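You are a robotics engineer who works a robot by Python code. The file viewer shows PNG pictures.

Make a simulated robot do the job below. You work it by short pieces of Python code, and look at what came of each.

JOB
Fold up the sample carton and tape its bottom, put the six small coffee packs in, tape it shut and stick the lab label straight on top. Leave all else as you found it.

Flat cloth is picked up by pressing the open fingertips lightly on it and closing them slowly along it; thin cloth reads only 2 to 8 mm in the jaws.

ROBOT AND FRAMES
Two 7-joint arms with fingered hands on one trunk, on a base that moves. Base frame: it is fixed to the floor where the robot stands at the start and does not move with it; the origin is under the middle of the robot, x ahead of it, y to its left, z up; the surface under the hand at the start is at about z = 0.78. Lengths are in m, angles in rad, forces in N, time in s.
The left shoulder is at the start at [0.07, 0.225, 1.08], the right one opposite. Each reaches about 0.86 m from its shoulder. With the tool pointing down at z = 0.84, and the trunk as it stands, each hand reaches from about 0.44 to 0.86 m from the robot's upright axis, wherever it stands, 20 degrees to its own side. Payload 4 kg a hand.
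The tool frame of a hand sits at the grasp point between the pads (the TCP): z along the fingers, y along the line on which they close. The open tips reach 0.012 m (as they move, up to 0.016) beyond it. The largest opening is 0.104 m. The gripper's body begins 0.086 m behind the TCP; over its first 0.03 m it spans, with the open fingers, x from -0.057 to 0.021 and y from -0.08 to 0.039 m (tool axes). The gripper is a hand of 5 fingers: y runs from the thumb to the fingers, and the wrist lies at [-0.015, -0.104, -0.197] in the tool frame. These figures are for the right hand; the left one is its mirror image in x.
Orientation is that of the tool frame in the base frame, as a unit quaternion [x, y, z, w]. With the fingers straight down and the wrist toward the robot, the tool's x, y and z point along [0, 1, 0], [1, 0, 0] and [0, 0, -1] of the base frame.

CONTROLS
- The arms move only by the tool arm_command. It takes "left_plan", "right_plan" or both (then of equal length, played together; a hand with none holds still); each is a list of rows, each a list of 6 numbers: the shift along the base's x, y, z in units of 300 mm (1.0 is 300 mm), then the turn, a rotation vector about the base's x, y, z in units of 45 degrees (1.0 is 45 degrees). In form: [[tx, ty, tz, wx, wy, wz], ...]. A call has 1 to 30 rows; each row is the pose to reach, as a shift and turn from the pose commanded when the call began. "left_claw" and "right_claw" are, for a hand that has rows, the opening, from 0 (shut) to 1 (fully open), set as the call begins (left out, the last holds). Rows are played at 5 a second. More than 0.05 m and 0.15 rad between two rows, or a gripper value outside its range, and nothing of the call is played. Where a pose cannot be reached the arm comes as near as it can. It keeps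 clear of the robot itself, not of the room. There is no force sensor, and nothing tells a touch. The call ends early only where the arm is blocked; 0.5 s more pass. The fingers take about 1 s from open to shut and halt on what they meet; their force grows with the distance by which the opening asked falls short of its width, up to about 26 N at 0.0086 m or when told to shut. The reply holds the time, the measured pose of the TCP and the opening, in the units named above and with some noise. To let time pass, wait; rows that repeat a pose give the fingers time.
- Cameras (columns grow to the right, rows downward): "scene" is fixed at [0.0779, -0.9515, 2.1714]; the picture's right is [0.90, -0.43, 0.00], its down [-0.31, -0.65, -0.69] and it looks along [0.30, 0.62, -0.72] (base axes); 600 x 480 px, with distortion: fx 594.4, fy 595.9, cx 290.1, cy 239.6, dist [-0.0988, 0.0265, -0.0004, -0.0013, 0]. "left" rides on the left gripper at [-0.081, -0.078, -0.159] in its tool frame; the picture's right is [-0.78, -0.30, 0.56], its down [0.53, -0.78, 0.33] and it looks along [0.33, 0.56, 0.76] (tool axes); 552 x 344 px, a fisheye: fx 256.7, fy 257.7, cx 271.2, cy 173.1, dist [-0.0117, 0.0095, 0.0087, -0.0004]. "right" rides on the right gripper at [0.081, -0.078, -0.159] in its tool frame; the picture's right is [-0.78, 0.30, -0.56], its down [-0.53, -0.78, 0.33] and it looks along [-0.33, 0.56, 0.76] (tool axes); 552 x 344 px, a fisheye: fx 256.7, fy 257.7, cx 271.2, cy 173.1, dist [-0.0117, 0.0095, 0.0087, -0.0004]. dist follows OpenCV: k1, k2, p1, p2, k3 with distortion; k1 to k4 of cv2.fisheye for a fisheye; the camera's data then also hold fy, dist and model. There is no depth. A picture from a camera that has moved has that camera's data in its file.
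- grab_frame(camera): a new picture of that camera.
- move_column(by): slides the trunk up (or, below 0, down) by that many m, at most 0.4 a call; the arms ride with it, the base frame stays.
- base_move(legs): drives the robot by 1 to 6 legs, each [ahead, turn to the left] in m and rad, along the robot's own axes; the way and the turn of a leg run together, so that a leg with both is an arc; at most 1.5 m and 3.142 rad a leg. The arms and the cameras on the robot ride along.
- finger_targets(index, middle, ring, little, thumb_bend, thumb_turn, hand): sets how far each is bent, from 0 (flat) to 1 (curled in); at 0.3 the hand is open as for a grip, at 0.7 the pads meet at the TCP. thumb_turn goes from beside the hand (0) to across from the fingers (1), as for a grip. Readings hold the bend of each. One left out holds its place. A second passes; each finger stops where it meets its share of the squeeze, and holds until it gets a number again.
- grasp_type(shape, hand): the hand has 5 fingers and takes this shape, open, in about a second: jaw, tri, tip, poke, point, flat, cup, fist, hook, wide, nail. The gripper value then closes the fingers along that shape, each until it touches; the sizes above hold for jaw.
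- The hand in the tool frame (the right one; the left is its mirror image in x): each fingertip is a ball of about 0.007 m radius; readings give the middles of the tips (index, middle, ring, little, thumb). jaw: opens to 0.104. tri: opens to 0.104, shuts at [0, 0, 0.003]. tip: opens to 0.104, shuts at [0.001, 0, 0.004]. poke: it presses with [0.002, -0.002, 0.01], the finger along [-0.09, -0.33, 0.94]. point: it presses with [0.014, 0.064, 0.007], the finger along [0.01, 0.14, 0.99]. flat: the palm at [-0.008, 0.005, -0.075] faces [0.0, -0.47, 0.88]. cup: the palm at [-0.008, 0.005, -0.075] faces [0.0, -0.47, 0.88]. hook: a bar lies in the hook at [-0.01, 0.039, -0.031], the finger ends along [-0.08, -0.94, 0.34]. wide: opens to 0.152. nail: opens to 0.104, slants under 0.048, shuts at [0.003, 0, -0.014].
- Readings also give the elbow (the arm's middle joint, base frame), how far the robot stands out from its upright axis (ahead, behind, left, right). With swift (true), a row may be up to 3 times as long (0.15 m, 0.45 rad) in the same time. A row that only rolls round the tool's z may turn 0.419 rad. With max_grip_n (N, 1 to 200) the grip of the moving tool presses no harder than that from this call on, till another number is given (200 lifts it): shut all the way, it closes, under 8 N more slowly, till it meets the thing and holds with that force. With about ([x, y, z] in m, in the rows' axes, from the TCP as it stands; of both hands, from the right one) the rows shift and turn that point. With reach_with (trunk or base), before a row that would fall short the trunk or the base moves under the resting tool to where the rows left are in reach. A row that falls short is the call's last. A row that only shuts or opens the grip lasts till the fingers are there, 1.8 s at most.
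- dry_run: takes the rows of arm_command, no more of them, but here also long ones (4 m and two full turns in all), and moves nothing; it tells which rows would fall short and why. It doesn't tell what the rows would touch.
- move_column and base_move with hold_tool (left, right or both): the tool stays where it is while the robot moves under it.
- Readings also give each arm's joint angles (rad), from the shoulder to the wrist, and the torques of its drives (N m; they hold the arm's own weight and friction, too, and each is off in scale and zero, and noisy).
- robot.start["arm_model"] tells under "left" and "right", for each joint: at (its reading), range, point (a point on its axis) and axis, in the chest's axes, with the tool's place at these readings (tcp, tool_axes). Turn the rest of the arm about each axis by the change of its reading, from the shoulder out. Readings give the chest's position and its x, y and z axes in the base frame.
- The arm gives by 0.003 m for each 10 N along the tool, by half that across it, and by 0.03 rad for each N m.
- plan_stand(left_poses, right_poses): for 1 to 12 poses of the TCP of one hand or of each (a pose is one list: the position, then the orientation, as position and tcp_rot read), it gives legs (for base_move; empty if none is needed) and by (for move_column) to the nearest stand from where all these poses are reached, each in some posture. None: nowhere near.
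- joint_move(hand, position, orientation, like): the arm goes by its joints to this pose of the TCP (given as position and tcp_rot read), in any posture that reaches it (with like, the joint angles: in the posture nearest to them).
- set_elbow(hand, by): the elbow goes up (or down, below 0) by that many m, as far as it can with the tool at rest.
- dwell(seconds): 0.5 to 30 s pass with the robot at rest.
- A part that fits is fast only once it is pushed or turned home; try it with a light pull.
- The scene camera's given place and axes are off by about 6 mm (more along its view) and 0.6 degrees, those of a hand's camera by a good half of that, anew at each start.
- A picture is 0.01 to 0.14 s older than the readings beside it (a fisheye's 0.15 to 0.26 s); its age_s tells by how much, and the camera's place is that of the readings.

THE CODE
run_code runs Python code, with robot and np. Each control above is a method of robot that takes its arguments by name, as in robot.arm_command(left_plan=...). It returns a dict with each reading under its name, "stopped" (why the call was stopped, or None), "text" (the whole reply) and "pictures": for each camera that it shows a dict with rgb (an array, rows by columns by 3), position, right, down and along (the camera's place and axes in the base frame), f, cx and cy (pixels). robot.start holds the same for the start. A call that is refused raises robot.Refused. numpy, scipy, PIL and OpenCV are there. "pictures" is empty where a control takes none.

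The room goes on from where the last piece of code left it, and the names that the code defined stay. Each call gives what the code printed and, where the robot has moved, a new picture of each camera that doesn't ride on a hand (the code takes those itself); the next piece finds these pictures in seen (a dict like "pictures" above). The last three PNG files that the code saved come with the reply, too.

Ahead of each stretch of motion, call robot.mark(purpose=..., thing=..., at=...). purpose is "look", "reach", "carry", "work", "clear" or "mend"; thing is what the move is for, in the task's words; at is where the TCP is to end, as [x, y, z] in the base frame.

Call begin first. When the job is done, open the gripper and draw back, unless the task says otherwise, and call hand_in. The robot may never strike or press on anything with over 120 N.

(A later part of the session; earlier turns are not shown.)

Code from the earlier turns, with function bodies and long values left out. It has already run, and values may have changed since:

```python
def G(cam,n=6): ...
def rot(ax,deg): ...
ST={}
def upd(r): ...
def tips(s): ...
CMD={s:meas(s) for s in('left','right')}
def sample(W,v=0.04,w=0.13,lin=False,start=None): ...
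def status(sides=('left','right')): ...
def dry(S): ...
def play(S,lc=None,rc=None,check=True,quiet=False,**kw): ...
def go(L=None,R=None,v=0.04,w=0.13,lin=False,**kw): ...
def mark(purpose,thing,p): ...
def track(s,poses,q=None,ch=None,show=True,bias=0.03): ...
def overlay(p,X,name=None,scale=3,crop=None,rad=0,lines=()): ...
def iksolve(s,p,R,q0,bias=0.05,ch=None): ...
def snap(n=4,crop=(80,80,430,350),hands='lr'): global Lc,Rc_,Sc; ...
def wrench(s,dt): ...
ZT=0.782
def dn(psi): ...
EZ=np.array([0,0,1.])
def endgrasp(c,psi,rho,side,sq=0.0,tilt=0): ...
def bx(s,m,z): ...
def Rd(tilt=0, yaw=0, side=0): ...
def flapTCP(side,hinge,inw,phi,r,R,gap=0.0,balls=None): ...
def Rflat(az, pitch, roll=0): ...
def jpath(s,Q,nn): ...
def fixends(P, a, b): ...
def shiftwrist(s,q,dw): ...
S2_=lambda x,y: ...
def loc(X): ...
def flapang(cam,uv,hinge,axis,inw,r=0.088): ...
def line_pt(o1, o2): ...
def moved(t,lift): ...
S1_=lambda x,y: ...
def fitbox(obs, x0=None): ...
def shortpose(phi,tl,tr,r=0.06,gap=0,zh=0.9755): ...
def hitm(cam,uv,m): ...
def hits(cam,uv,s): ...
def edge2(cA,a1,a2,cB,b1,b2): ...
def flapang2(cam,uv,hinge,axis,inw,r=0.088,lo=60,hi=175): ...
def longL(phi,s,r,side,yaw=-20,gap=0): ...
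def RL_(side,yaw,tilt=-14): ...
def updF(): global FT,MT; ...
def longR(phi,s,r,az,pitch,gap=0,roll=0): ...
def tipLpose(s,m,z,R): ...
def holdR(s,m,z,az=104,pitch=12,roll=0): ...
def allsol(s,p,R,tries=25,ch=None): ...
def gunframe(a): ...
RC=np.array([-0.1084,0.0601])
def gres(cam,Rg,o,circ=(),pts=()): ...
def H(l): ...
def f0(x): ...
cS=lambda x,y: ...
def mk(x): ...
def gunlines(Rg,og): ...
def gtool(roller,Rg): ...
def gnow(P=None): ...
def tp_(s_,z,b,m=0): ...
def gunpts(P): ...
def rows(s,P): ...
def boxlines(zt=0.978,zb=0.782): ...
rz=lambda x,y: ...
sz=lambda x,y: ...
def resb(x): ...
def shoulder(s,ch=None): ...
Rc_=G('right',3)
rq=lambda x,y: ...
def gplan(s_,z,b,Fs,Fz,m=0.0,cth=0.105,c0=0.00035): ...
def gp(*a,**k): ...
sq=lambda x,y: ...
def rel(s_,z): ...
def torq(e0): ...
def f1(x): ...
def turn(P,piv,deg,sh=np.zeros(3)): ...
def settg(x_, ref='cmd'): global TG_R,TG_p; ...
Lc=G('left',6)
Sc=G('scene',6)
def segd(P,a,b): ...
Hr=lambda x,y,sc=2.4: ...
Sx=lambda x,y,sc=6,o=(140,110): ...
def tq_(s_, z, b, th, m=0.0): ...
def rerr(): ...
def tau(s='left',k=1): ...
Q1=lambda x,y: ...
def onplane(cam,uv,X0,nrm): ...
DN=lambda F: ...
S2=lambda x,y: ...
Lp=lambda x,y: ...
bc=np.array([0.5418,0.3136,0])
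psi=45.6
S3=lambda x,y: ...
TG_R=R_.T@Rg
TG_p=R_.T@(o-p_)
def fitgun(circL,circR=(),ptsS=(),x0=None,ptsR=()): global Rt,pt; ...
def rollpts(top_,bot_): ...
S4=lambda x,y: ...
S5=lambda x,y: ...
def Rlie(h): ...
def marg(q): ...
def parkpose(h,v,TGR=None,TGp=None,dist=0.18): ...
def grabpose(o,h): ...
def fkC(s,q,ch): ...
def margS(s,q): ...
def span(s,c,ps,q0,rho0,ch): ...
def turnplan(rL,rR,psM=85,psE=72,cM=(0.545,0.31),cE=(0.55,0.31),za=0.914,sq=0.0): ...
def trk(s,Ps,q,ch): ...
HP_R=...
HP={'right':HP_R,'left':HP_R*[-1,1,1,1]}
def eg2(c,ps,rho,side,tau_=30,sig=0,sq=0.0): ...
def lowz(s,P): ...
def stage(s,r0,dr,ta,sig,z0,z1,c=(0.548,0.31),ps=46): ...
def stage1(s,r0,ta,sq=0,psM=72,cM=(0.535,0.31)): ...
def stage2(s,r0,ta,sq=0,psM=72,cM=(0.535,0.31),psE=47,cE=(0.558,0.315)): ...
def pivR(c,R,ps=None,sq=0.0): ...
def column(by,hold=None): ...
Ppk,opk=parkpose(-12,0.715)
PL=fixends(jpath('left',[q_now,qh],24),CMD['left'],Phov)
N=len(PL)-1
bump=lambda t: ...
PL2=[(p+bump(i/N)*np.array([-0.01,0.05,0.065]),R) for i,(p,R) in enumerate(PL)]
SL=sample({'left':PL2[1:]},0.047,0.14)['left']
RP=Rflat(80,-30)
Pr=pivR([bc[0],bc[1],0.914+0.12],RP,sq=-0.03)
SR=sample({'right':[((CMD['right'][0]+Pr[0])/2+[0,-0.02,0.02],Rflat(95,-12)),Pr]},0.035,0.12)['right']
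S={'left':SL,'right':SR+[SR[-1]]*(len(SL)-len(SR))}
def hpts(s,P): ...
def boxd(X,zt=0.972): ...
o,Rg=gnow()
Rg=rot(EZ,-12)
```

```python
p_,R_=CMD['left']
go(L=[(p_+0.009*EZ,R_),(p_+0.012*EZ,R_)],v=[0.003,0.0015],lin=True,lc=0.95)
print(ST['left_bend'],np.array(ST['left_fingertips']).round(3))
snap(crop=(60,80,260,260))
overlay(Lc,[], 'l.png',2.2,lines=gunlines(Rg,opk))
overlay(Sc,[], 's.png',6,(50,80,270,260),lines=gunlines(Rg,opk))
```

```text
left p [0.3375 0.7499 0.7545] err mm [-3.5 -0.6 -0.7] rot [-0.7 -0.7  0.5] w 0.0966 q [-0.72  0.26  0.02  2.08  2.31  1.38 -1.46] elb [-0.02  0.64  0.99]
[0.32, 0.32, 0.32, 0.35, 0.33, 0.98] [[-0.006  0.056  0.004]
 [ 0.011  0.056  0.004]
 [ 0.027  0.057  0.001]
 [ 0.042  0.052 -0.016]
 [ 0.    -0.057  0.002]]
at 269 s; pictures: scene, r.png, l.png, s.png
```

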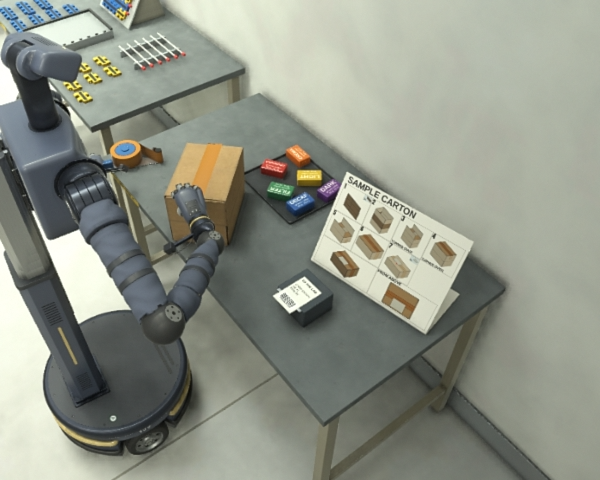

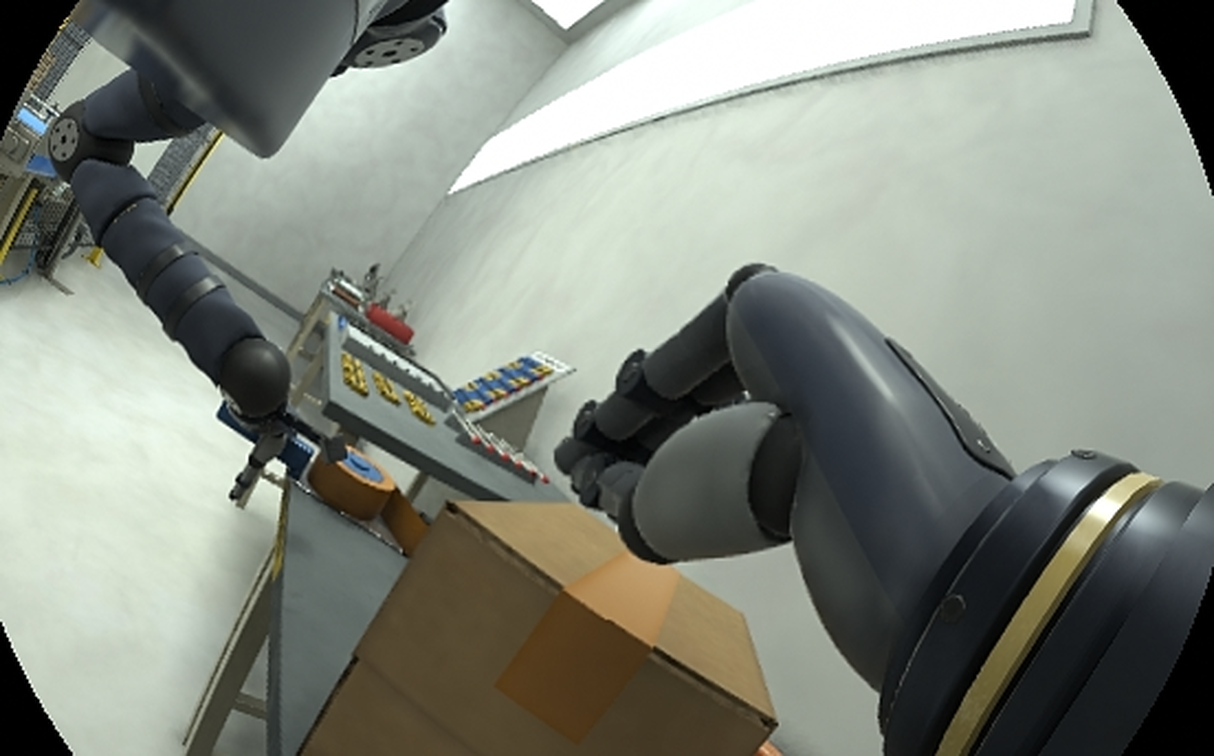

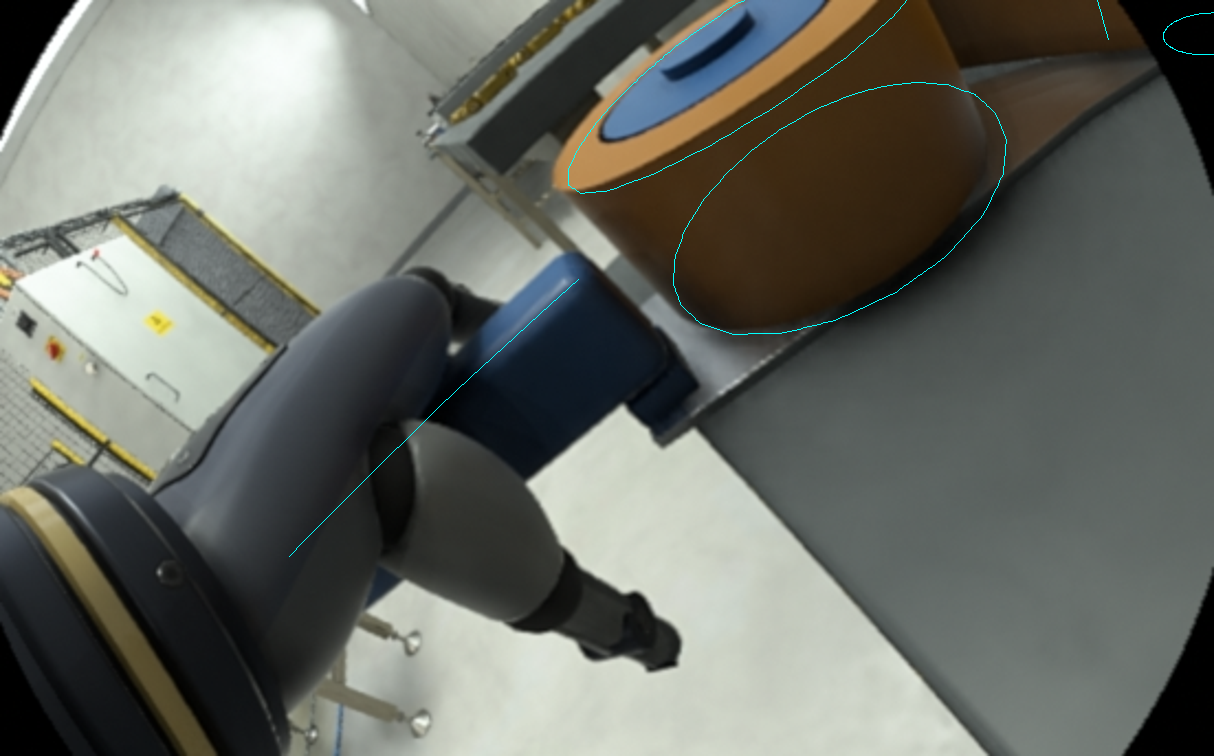

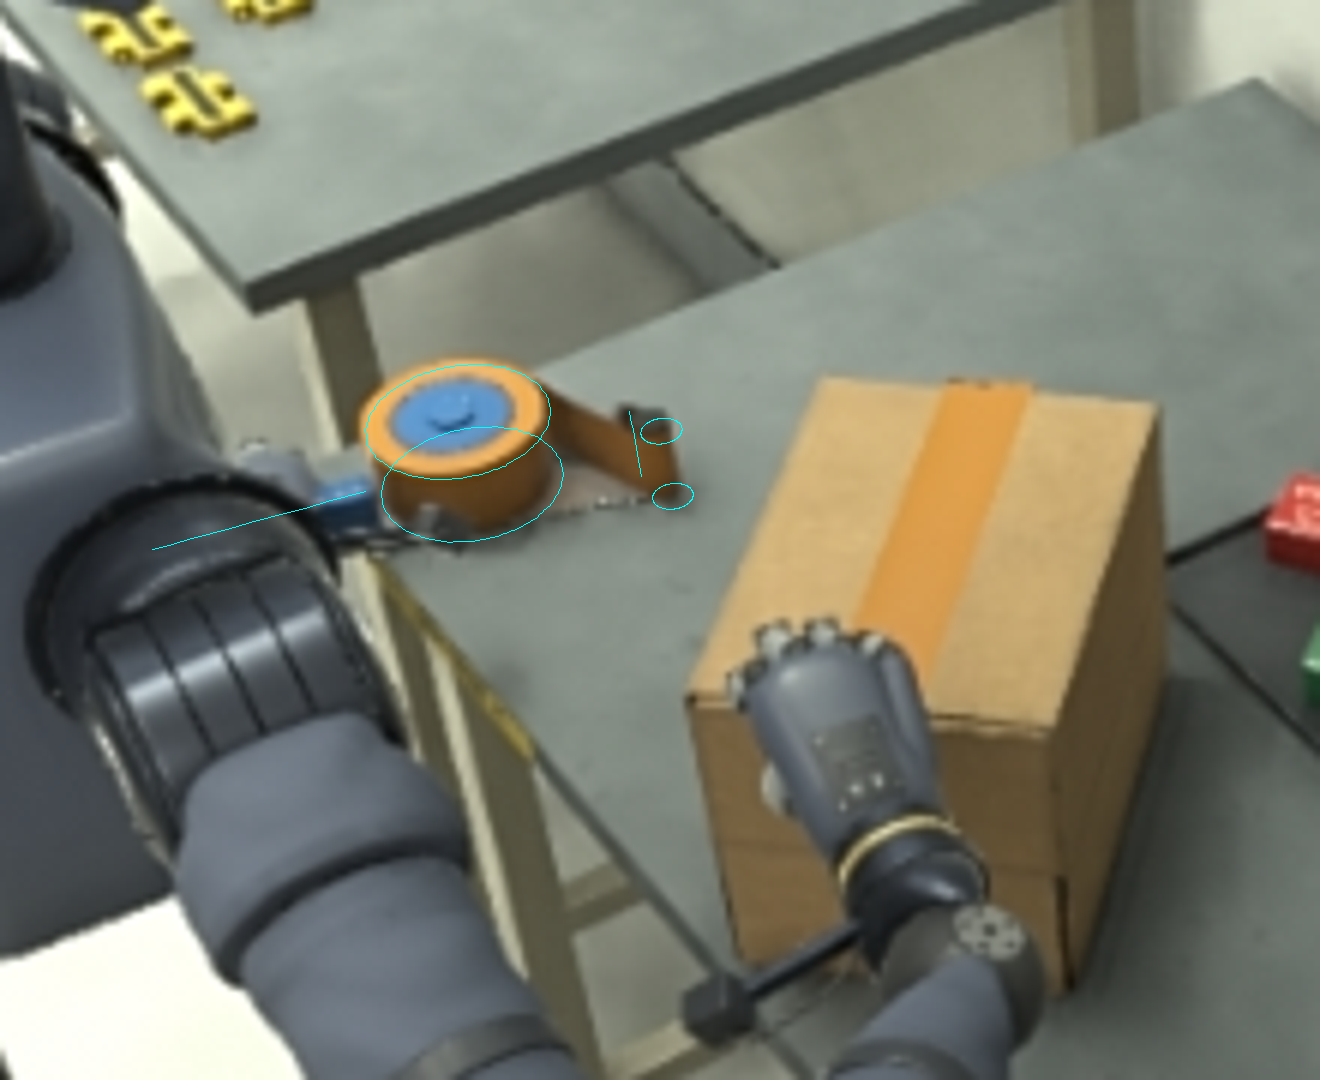

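```python
OPK=opk+np.array([-0.002,0.004,0]);HPK=-12
def obst(X):
    X=np.atleast_2d(X);Rg=rot(EZ,HPK);g=(X-OPK)@Rg
    def bd(g,lo_,hi_): return np.linalg.norm(np.maximum(np.maximum(np.array(lo_)-g,g-np.array(hi_)),0),axis=1)
    gun=np.minimum.reduce([np.linalg.norm(np.maximum(np.c_[np.hypot(g[:,0]-RC[0],g[:,1]-RC[1])-0.055,g[:,2]-0.032],0),axis=1),bd(g,[-0.30,0.011,-0.016],[-0.17,0.051,0.018]),bd(g,[-0.06,-0.013,-0.03],[0.013,0.03,0.028])])
    nb=bd(X,[0.38,0.87,0],[1.2,2,0.89]);tb=bd(X,[0.377,-0.6,0.70],[1.1,0.815,0.782])
    return gun,nb,tb
def allpts(s,P,op=None):
    X=hpts(s,P);r=HP_R[:,3]
    tp=np.array(ST[s+'_fingertips']) if op is None else op
    return np.r_[X,P[0]+tp@P[1].T],np.r_[r,np.full(len(tp),0.008)]
def clear_(s,Ps,zt=0.972,op=None):
    out=[]
    for P in Ps:
        X,r=allpts(s,P,op);g,nb,tb=obst(X);out.append([(g-r).min(),(nb-r).min(),(tb-r).min(),(boxd(X,zt)-r).min()])
    return np.array(out)
p_,R_=CMD['left'];A_=(p_-0.10*R_[:,2]+[0.0,0.005,0],R_)
q0=np.array(ST['left_joint angles']);qa,e,a,el=iksolve('left',*A_,q0);print(qa.round(2),e,a)
Pg=endgrasp([bc[0],bc[1],0.914+0.12],psi,-12,'left',-0.03)
qg,e,a,el=iksolve('left',*Pg,[0.78,0.27,-0.12,0.65,1.95,-1.75,-0.27]);print(qg.round(2),e,a,Pg[0])
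PL=fixends(jpath('left',[qa,qg],20),A_,Pg);N=20
bump=lambda t:np.interp(t,[0,0.2,0.5,0.8,1],[0,0.8,1,0.6,0])
PL2=[(p+bump(i/N)*np.array([0.0,0.0,0.05]),R) for i,(p,R) in enumerate(PL)]
SL=sample({'left':[(p_-0.05*R_[:,2],R_)]+PL2},0.047,0.14)['left'];print(len(SL))
C_=clear_('left',SL)
for P,c_ in list(zip(SL,C_))[::2]: print(P[0].round(2),P[1][:,2].round(2),c_.round(3))
r=track('left',SL);print(dry({'left':SL})[:300])
```

```text
[-0.76  0.13  0.05  2.4   2.24  1.48 -1.75] 2.183345090800888e-05 0.00010300533188725584
[ 0.83  0.3  -0.11  0.65  1.97 -1.8  -0.22] 1.6320949364802615e-05 0.00010170680766627882 [0.6621 0.4365 1.034 ]
28
[0.34 0.73 0.79] [ 0.08  0.37 -0.92] [-0.008  0.082  0.026  0.187]
[0.35 0.71 0.85] [ 0.16  0.36 -0.92] [0.022 0.094 0.05  0.171]
[0.44 0.7  0.85] [ 0.39  0.3  -0.87] [0.009 0.106 0.037 0.132]
[0.52 0.67 0.87] [ 0.59  0.17 -0.79] [0.016 0.133 0.052 0.101]
[0.59 0.63 0.88] [ 0.73  0.   -0.69] [0.028 0.167 0.064 0.076]
[0.64 0.59 0.9 ] [ 0.79 -0.2  -0.58] [0.078 0.209 0.078 0.056]
[0.68 0.54 0.92] [ 0.78 -0.42 -0.47] [0.078 0.237 0.096 0.044]
[0.71 0.49 0.94] [ 0.69 -0.62 -0.37] [0.079 0.251 0.116 0.04 ]
[0.73 0.45 0.95] [ 0.53 -0.8  -0.29] [0.07  0.244 0.114 0.041]
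[0.73 0.42 0.96] [ 0.32 -0.92 -0.22] [0.074 0.237 0.117 0.03 ]
[0.73 0.41 0.98] [ 0.08 -0.98 -0.17] [0.094 0.229 0.125 0.017]
[0.71 0.4  1.  ] [-0.17 -0.98 -0.12] [0.122 0.221 0.137 0.011]
[0.7  0.4  1.01] [-0.4  -0.91 -0.08] [0.148 0.212 0.147 0.019]
[0.67 0.42 1.02] [-0.61 -0.79 -0.03] [0.175 0.204 0.161 0.04 ]
left 0 [-0.74  0.23  0.02  2.21  2.28  1.44 -1.58] 0.0 0.0 [-0.02  0.63  0.99]
left 4 [-0.6   0.26 -0.02  2.29  2.26  1.28 -1.58] 0.0 0.0 [0.01 0.64 0.97]
left 8 [-0.36  0.36 -0.1   2.09  2.3   0.89 -1.36] 0.0 0.0 [0.09 0.66 0.94]
left 12 [-0.08  0.5  -0.26  1.84  2.25  0.47 -0.98] 0.0 0.0 [0.18 0.7  0.95]
left 15 [ 0.1   0.47 -0.26  1.64  2.02  0.03 -0.63] 0.0 0.0 [0.23 0.68 0.95]
left 19 [ 0.32  0.29 -0.08  1.34  1.98 -0.7  -0.55] 0.0 0.0 [0.3  0.62 0.95]
left 23 [ 0.57  0.3  -0.1   1.02  2.02 -1.25 -0.39] 0.0 0.0 [0.36 0.62 0.99]
left 27 [ 0.83  0.34 -0.22  0.65  2.07 -1.77 -0.24] 0.0 0.0 [0.42 0.62 1.05]
 worst 0.0 0.0
every row is in reach
left fingertips at the last pose, as now bent (base frame): [[0.602, 0.526, 1.051], [0.605, 0.524, 1.034], [0.61, 0.524, 1.019], [0.618, 0.539, 1.003], [0.512, 0.587, 1.023]]
at 269 s; pictures: scene
```

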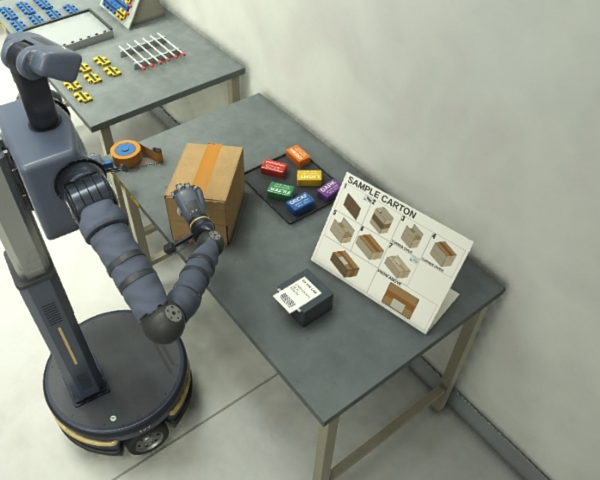

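```python
bump=lambda t:np.interp(t,[0,0.15,0.45,0.8,1],[0,0.75,1,0.65,0])
PL2=[(p+bump(i/N)*np.array([0.005,0.01,0.10]),R) for i,(p,R) in enumerate(PL)]
SL=sample({'left':[(p_-0.05*R_[:,2],R_)]+PL2},0.048,0.145)['left'];print(len(SL),clear_('left',SL[2:]).min(0).round(3))
r=track('left',SL,show=False);print(r[-1][0].round(2))
mark('reach','carton, far end wall, to turn it over',endgrasp([bc[0],bc[1],0.914],psi,-12,'left')[0])
play({'left':SL})
snap(crop=(80,80,330,290))
```

```text
29 [0.021 0.092 0.05  0.03 ]
[ 0.83  0.34 -0.24  0.65  2.09 -1.76 -0.24]
left p [0.6597 0.4346 1.0353] err mm [-2.5 -1.9  1.3] rot [ 0.5  0.9 -0.4] w 0.0967 q [ 0.88  0.46 -0.64  0.69  2.45 -1.65 -0.3 ] elb [0.42 0.66 1.06]
at 275 s; pictures: scene, l.png, r.png, s.png
```

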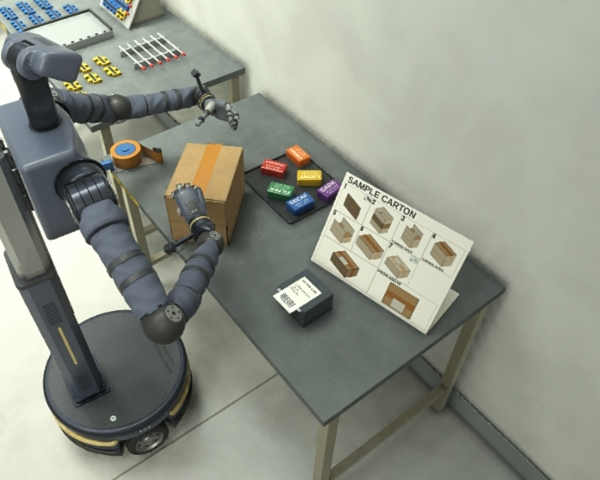

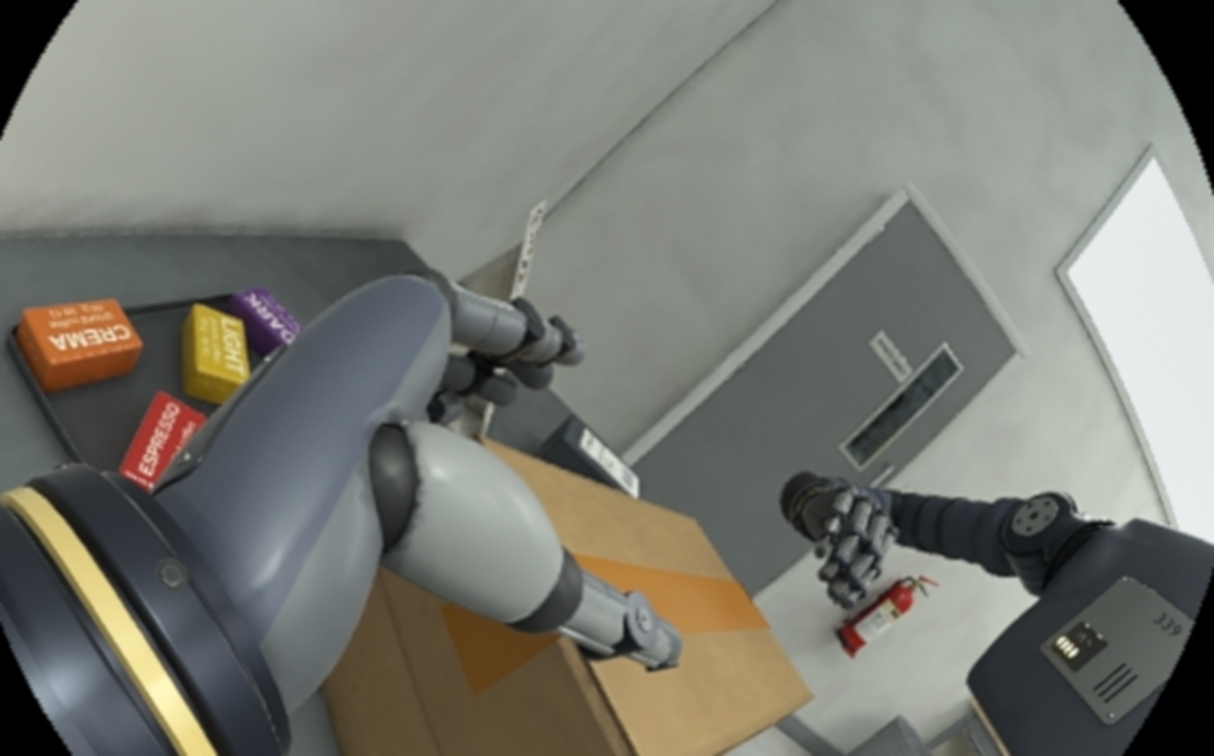

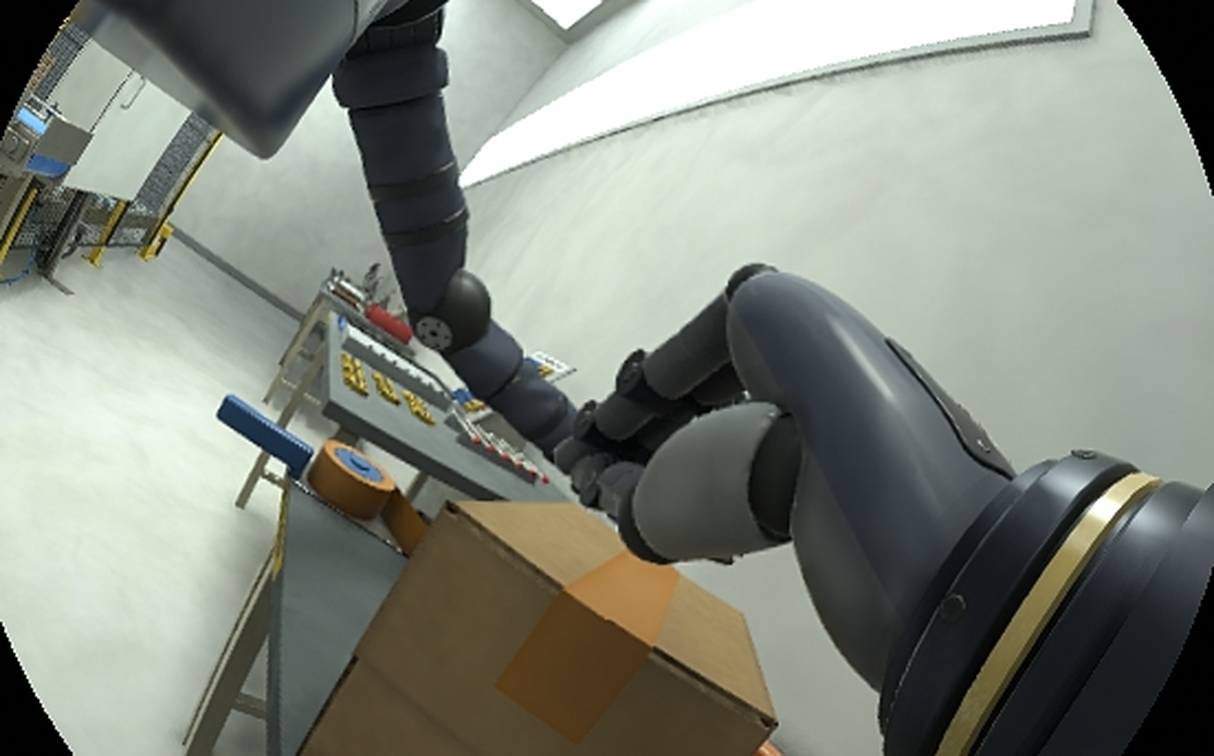

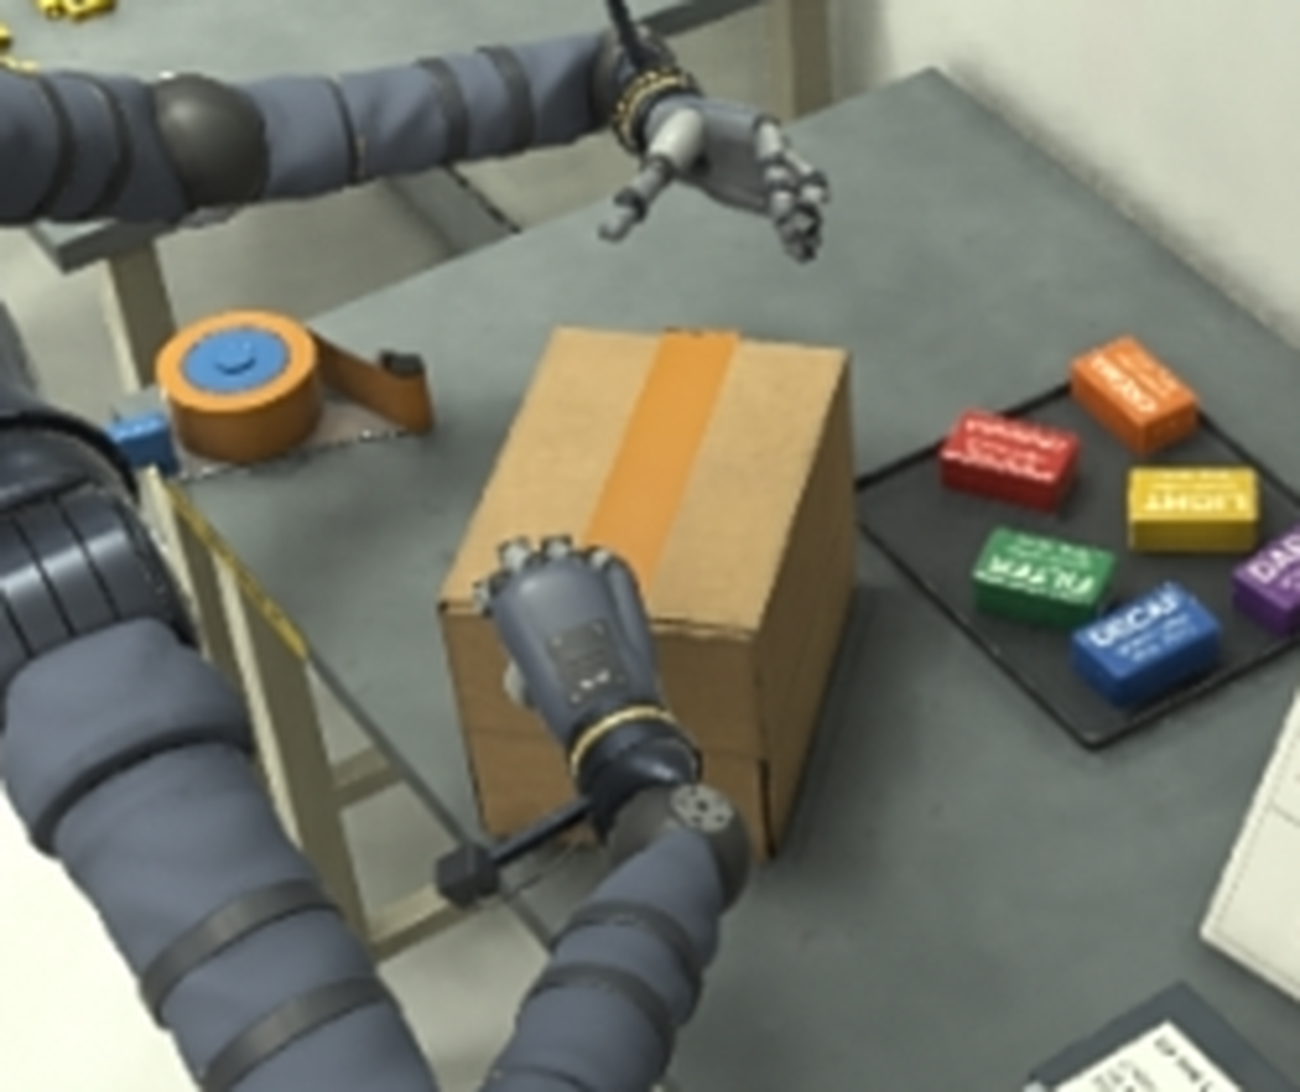

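```python
Sc_p,Lc_p=G('scene',10),Lc
S6=lambda x,y:Sx(x,y,5.2,(80,80))
xs=fitbox([(Sc,S6(557,328),(0.133,0.0925,0.972)),(Sc,S6(846,350),(0.133,-0.0925,0.972)),(Sc,S6(441,604),(-0.133,0.0925,0.972)),(Sc,S6(752,638),(-0.133,-0.0925,0.972))])
xh=fitbox([(Rc_,Lp(450,506),(-0.133,0.0925,0.972)),(Rc_,Lp(775,722),(-0.133,-0.0925,0.972)),(Lc,Lp(812,697),(-0.133,0.0925,0.972)),(Lc,Lp(695,518),(-0.133,-0.0925,0.972)),(Lc,Lp(483,440),(0.133,-0.0925,0.972))])
print(bc,psi)
def turnW(z0,z1,c0,c1,ps0,ps1,sq,dzc=0.0,r0=-12,lift=0.05,zmid=None):
    c0=np.array(c0[:2]);c1=np.array(c1[:2]);zmid=zmid
    K=[(0,z0+0.012,0),(0.1,z0+0.028,7),(0.35,zmid,30),(0.65,zmid-0.3*(zmid-z1),58),(0.9,z1+0.028,82),(1,z1+0.012,90),(1,z1,90)]
    L=[];R=[]
    for t,z,r in K:
        c=np.r_[c0+(c1-c0)*t,z+dzc];ps=ps0+(ps1-ps0)*t
        L.append(endgrasp(c,ps,r0+r,'left',sq/2));R.append(pivR(c,RP,ps,sq/2))
    return L,R
L1,R1=turnW(0.914,ZT+0.0925+0.002,bc,(0.552,0.31),psi,48,0.008,dzc=0.12,zmid=0.962)
S=sample({'left':[endgrasp([bc[0],bc[1],1.034],psi,-12,'left')]+L1,'right':[pivR([bc[0],bc[1],1.034],RP)]+R1},0.03,0.12);print(len(S['left']),dry(S)[:300])
for s in S: track(s,S[s])
```

```text
fit [ 0.5434  0.32   44.9983] res mm [3.8 0.2 2.5 2.5]
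fit [ 0.5391  0.3176 44.9067] res mm [7.1 6.6 8.3 4.2 3.2]
[0.5418 0.3136 0.    ] 45.6
15 every row is in reach
left fingertips at the last pose, as now bent (base frame): [[0.559, 0.519, 0.943], [0.545, 0.528, 0.94], [0.533, 0.538, 0.936], [0.528, 0.561, 0.938], [0.537, 0.536, 1.053]]
right fingertips at the last pose, as now bent (base frame): [[0.368, 0.306, 0.989], [0.384, 0.303, 0.9
left 0 [ 0.77  0.47 -0.55  0.88  2.4  -1.56 -0.25] 0.0 0.0 [0.4  0.66 1.04]
left 2 [ 0.75  0.52 -0.49  1.07  2.28 -1.48  0.06] 0.0 0.0 [0.4  0.68 1.04]
left 4 [ 0.79  0.57 -0.5   1.16  2.17 -1.48  0.35] 0.0 0.0 [0.4  0.69 1.05]
left 6 [ 0.84  0.6  -0.58  1.18  2.11 -1.5   0.58] 0.0 0.0 [0.4  0.7  1.07]
left 8 [ 0.9   0.61 -0.66  1.15  2.05 -1.55  0.77] 0.0 0.0 [0.41 0.7  1.08]
left 10 [ 0.97  0.6  -0.74  1.09  2.   -1.63  0.94] 0.0 0.0 [0.42 0.69 1.09]
left 12 [ 1.03  0.56 -0.83  1.    1.95 -1.72  1.09] 0.0 0.0 [0.44 0.68 1.11]
left 14 [ 1.07  0.5  -0.91  0.86  1.91 -1.79  1.14] 0.0 0.0 [0.45 0.66 1.11]
 worst 0.0 0.0
right 0 [ 0.12  1.06 -0.62  2.17  2.67 -0.69 -1.77] 0.0 0.0 [ 0.14 -0.19  1.07]
right 2 [ 0.08  0.99 -0.45  2.22  2.5  -0.7  -1.52] 0.0 0.0 [ 0.14 -0.18  1.06]
right 4 [ 0.04  0.91 -0.33  2.24  2.37 -0.76 -1.36] 0.0 0.0 [ 0.14 -0.17  1.04]
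right 6 [ 0.01  0.82 -0.25  2.23  2.27 -0.84 -1.28] 0.0 0.0 [ 0.13 -0.15  1.01]
right 8 [-0.04  0.73 -0.2   2.19  2.2  -0.93 -1.26] 0.0 0.0 [ 0.12 -0.12  0.99]
right 10 [-0.06  0.65 -0.16  2.16  2.14 -1.   -1.26] 0.0 0.0 [ 0.12 -0.1   0.98]
right 12 [-0.08  0.61 -0.16  2.11  2.13 -1.05 -1.31] 0.0 0.0 [ 0.11 -0.09  0.97]
right 14 [-0.11  0.57 -0.16  2.03  2.12 -1.1  -1.4 ] 0.0 0.0 [ 0.1  -0.08  0.96]
 worst 0.0 0.0
at 275 s; pictures: scene
```

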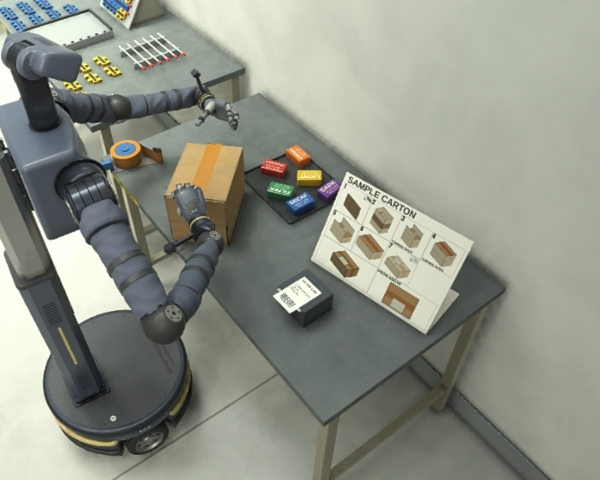

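```python
bc=np.array([0.541,0.315,0]);psi=45.2;d,n=dn(psi)
column(-0.12)
c=[bc[0],bc[1],0.914]
tL0,tR0=tau('left'),tau('right')
go(L=[endgrasp(c,psi,-12,'left',-0.012),endgrasp(c,psi,-12,'left',-0.001)],R=[pivR(c,RP,psi,-0.005),pivR(c,RP,psi,0.005)],v=[0.007,0.004],lc=0.52)
print(DN(wrench('left',tau('left')-tL0)),DN(wrench('right',tau('right')-tR0)))
print('L tips',[loc(x).tolist() for x in tips('left')]);print('R tips',[loc(x).tolist() for x in tips('right')])
snap(crop=(80,80,330,290))
```

```text
column -0.1188 None
left p [0.6607 0.4344 0.9157] err mm [-1.5 -2.1  1.7] rot [ 0.5  1.  -0.4] w 0.0967 q [ 0.88  0.46 -0.64  0.69  2.45 -1.65 -0.3 ] elb [0.42 0.65 0.94]
right p [0.3882 0.2031 0.9073] err mm [1.6 0.8 2.4] rot [-0.  -0.4 -0. ] w 0.0 q [ 0.06  1.19 -0.62  2.2   2.86 -0.71 -1.96] elb [ 0.13 -0.21  0.99]
left p [0.6431 0.4173 0.9141] err mm [1.3 0.8 0.1] rot [0.5 1.  0.4] w 0.0528 q [ 0.8   0.5  -0.62  0.87  2.46 -1.55 -0.26] elb [0.41 0.67 0.92]
right p [0.4075 0.2284 0.9077] err mm [-1.9 -1.1  2.9] rot [ 0.1 -0.4 -0.3] w 0.0 q [ 0.07  1.01 -0.54  2.18  2.58 -0.7  -1.69] elb [ 0.14 -0.18  0.94]
[-10.2   1.7   0.7] [16.   1.  -0.7]
L tips [[0.1407, -0.0321, 0.9271], [0.1411, -0.0363, 0.9103], [0.1437, -0.0384, 0.8941], [0.1565, -0.0441, 0.8789], [0.1411, 0.0328, 0.9081]]
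R tips [[-0.1532, 0.0423, 0.9091], [-0.1466, 0.0272, 0.908], [-0.141, 0.0102, 0.9091], [-0.1399, -0.0038, 0.9184], [-0.1547, 0.0338, 0.9093]]
at 279 s; pictures: scene, l.png, r.png, s.png
```

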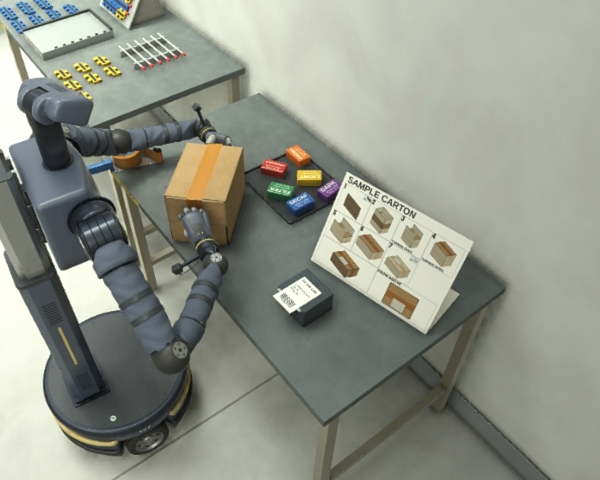

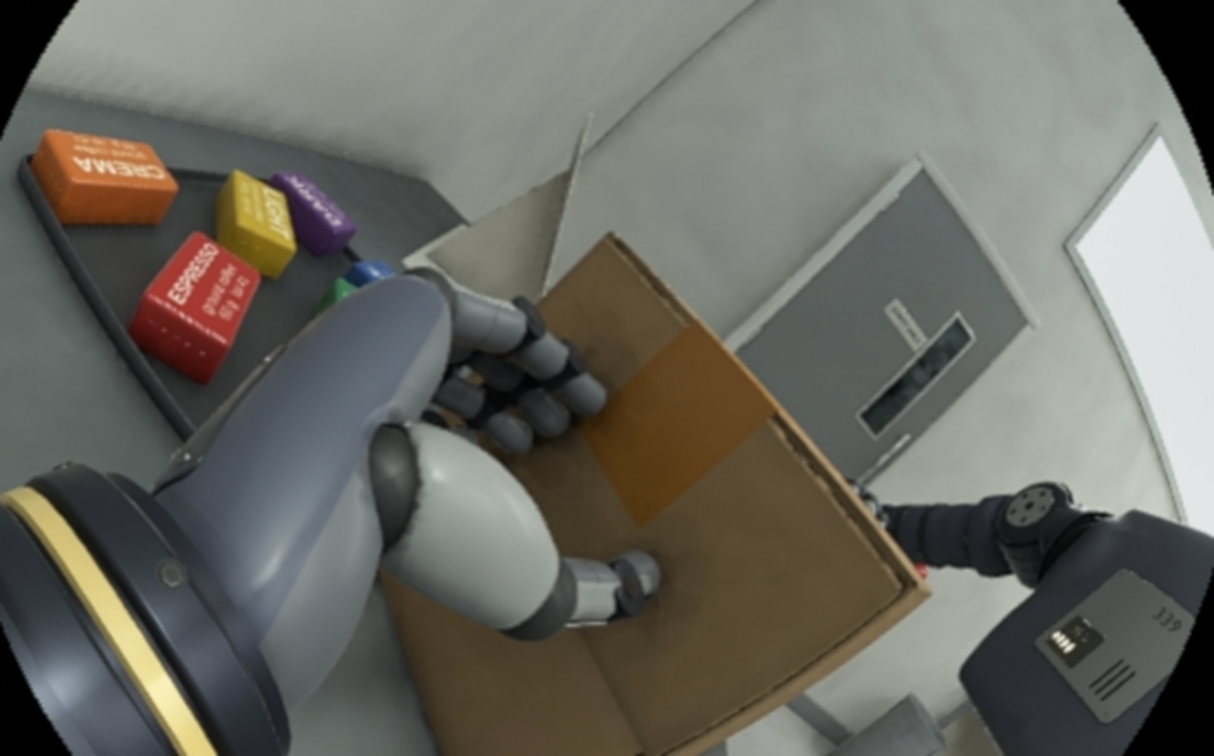

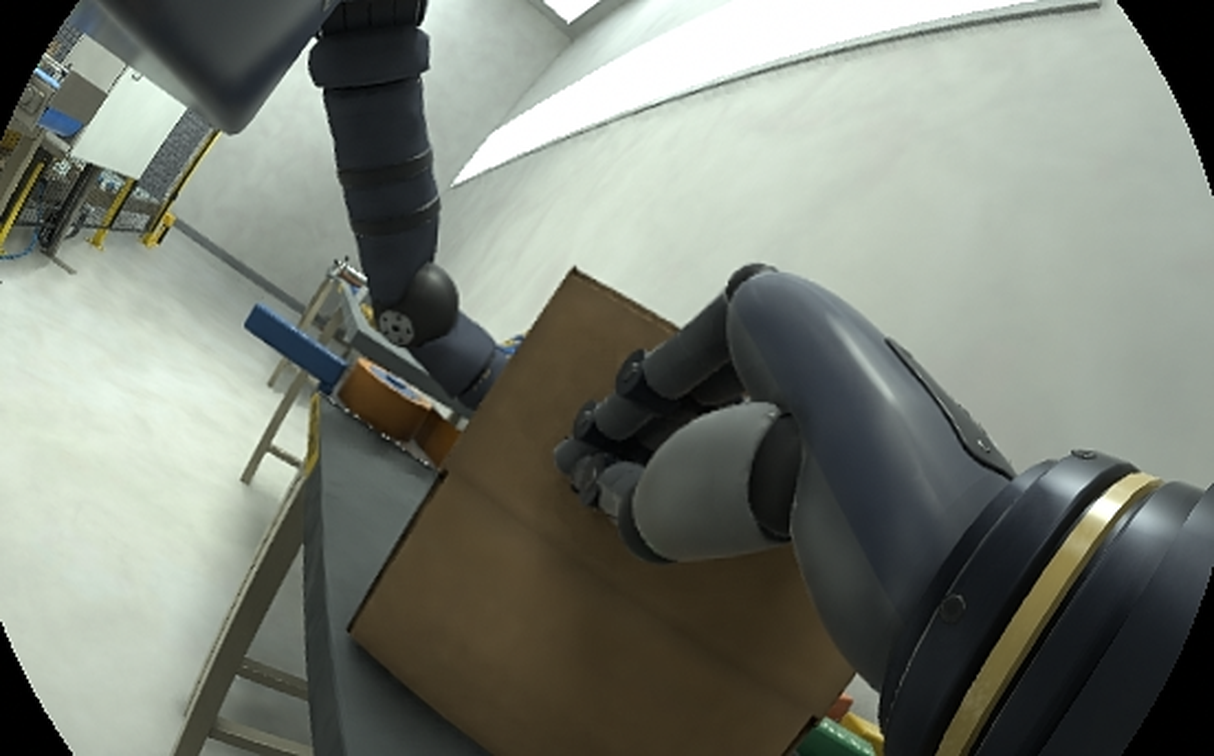

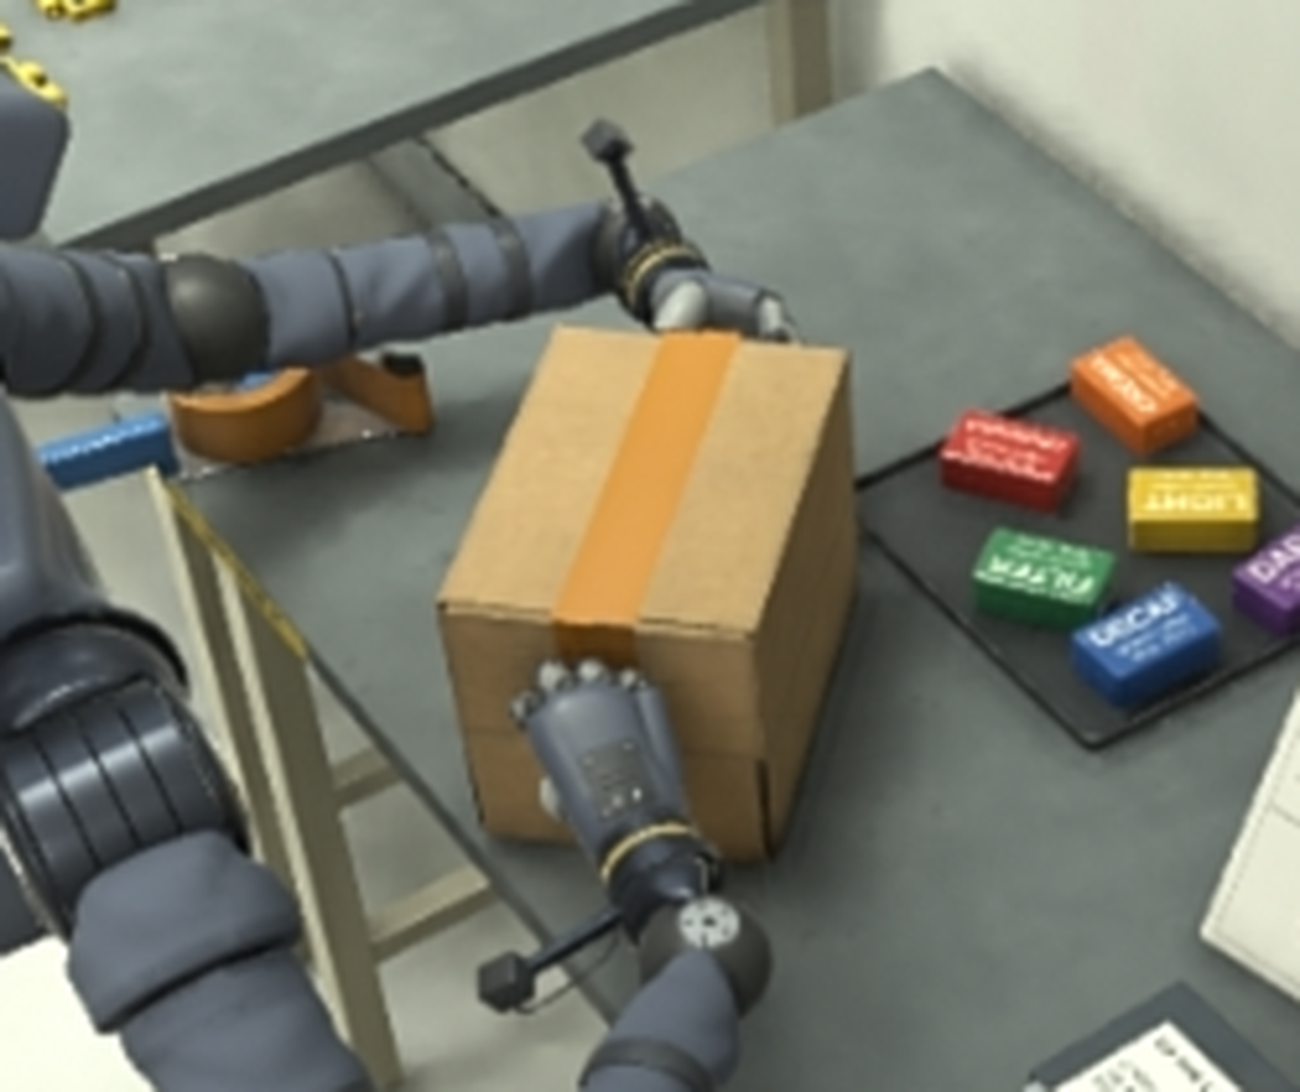

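```python
def turnW(z0,z1,c0,c1,ps0,ps1,zmid,r0=-12,dr=90):
    c0=np.array(c0[:2]);c1=np.array(c1[:2])
    K=[(0,z0+0.012,0),(0.1,z0+0.028,7),(0.35,zmid,30),(0.65,zmid-0.3*(zmid-z1),58),(0.9,z1+0.03,dr-8),(1,z1+0.014,dr)]
    L=[];R=[]
    for t,z,r in K:
        c=np.r_[c0+(c1-c0)*t,z];ps=ps0+(ps1-ps0)*t
        L.append(endgrasp(c,ps,r0+r,'left',-0.001));R.append(pivR(c,RP,ps,0.005))
    return L,R
c1=np.array([0.555,0.312]);ps1=47.5
L1,R1=turnW(0.914,ZT+0.0925,bc,c1,psi,ps1,0.965)
mark('work','carton: first quarter turn',L1[-1][0])
go(L=L1,R=R1,v=0.018,w=0.11)
snap(crop=(80,80,330,290))
```

```text
left p [0.65   0.4185 0.8895] err mm [-1.6  1.1  1. ] rot [0.1 1.  0.9] w 0.0581 q [ 1.19  0.54 -1.16  0.82  2.12 -1.74  1.11] elb [0.46 0.67 1.02]
right p [0.4252 0.221  0.8839] err mm [-3.4 -1.   3.9] rot [ 0.1 -0.9 -0.5] w 0.0 q [ 0.03  0.88 -0.45  2.07  2.45 -0.82 -1.63] elb [ 0.13 -0.16  0.9 ]
at 282 s; pictures: scene, l.png, r.png, s.png
```

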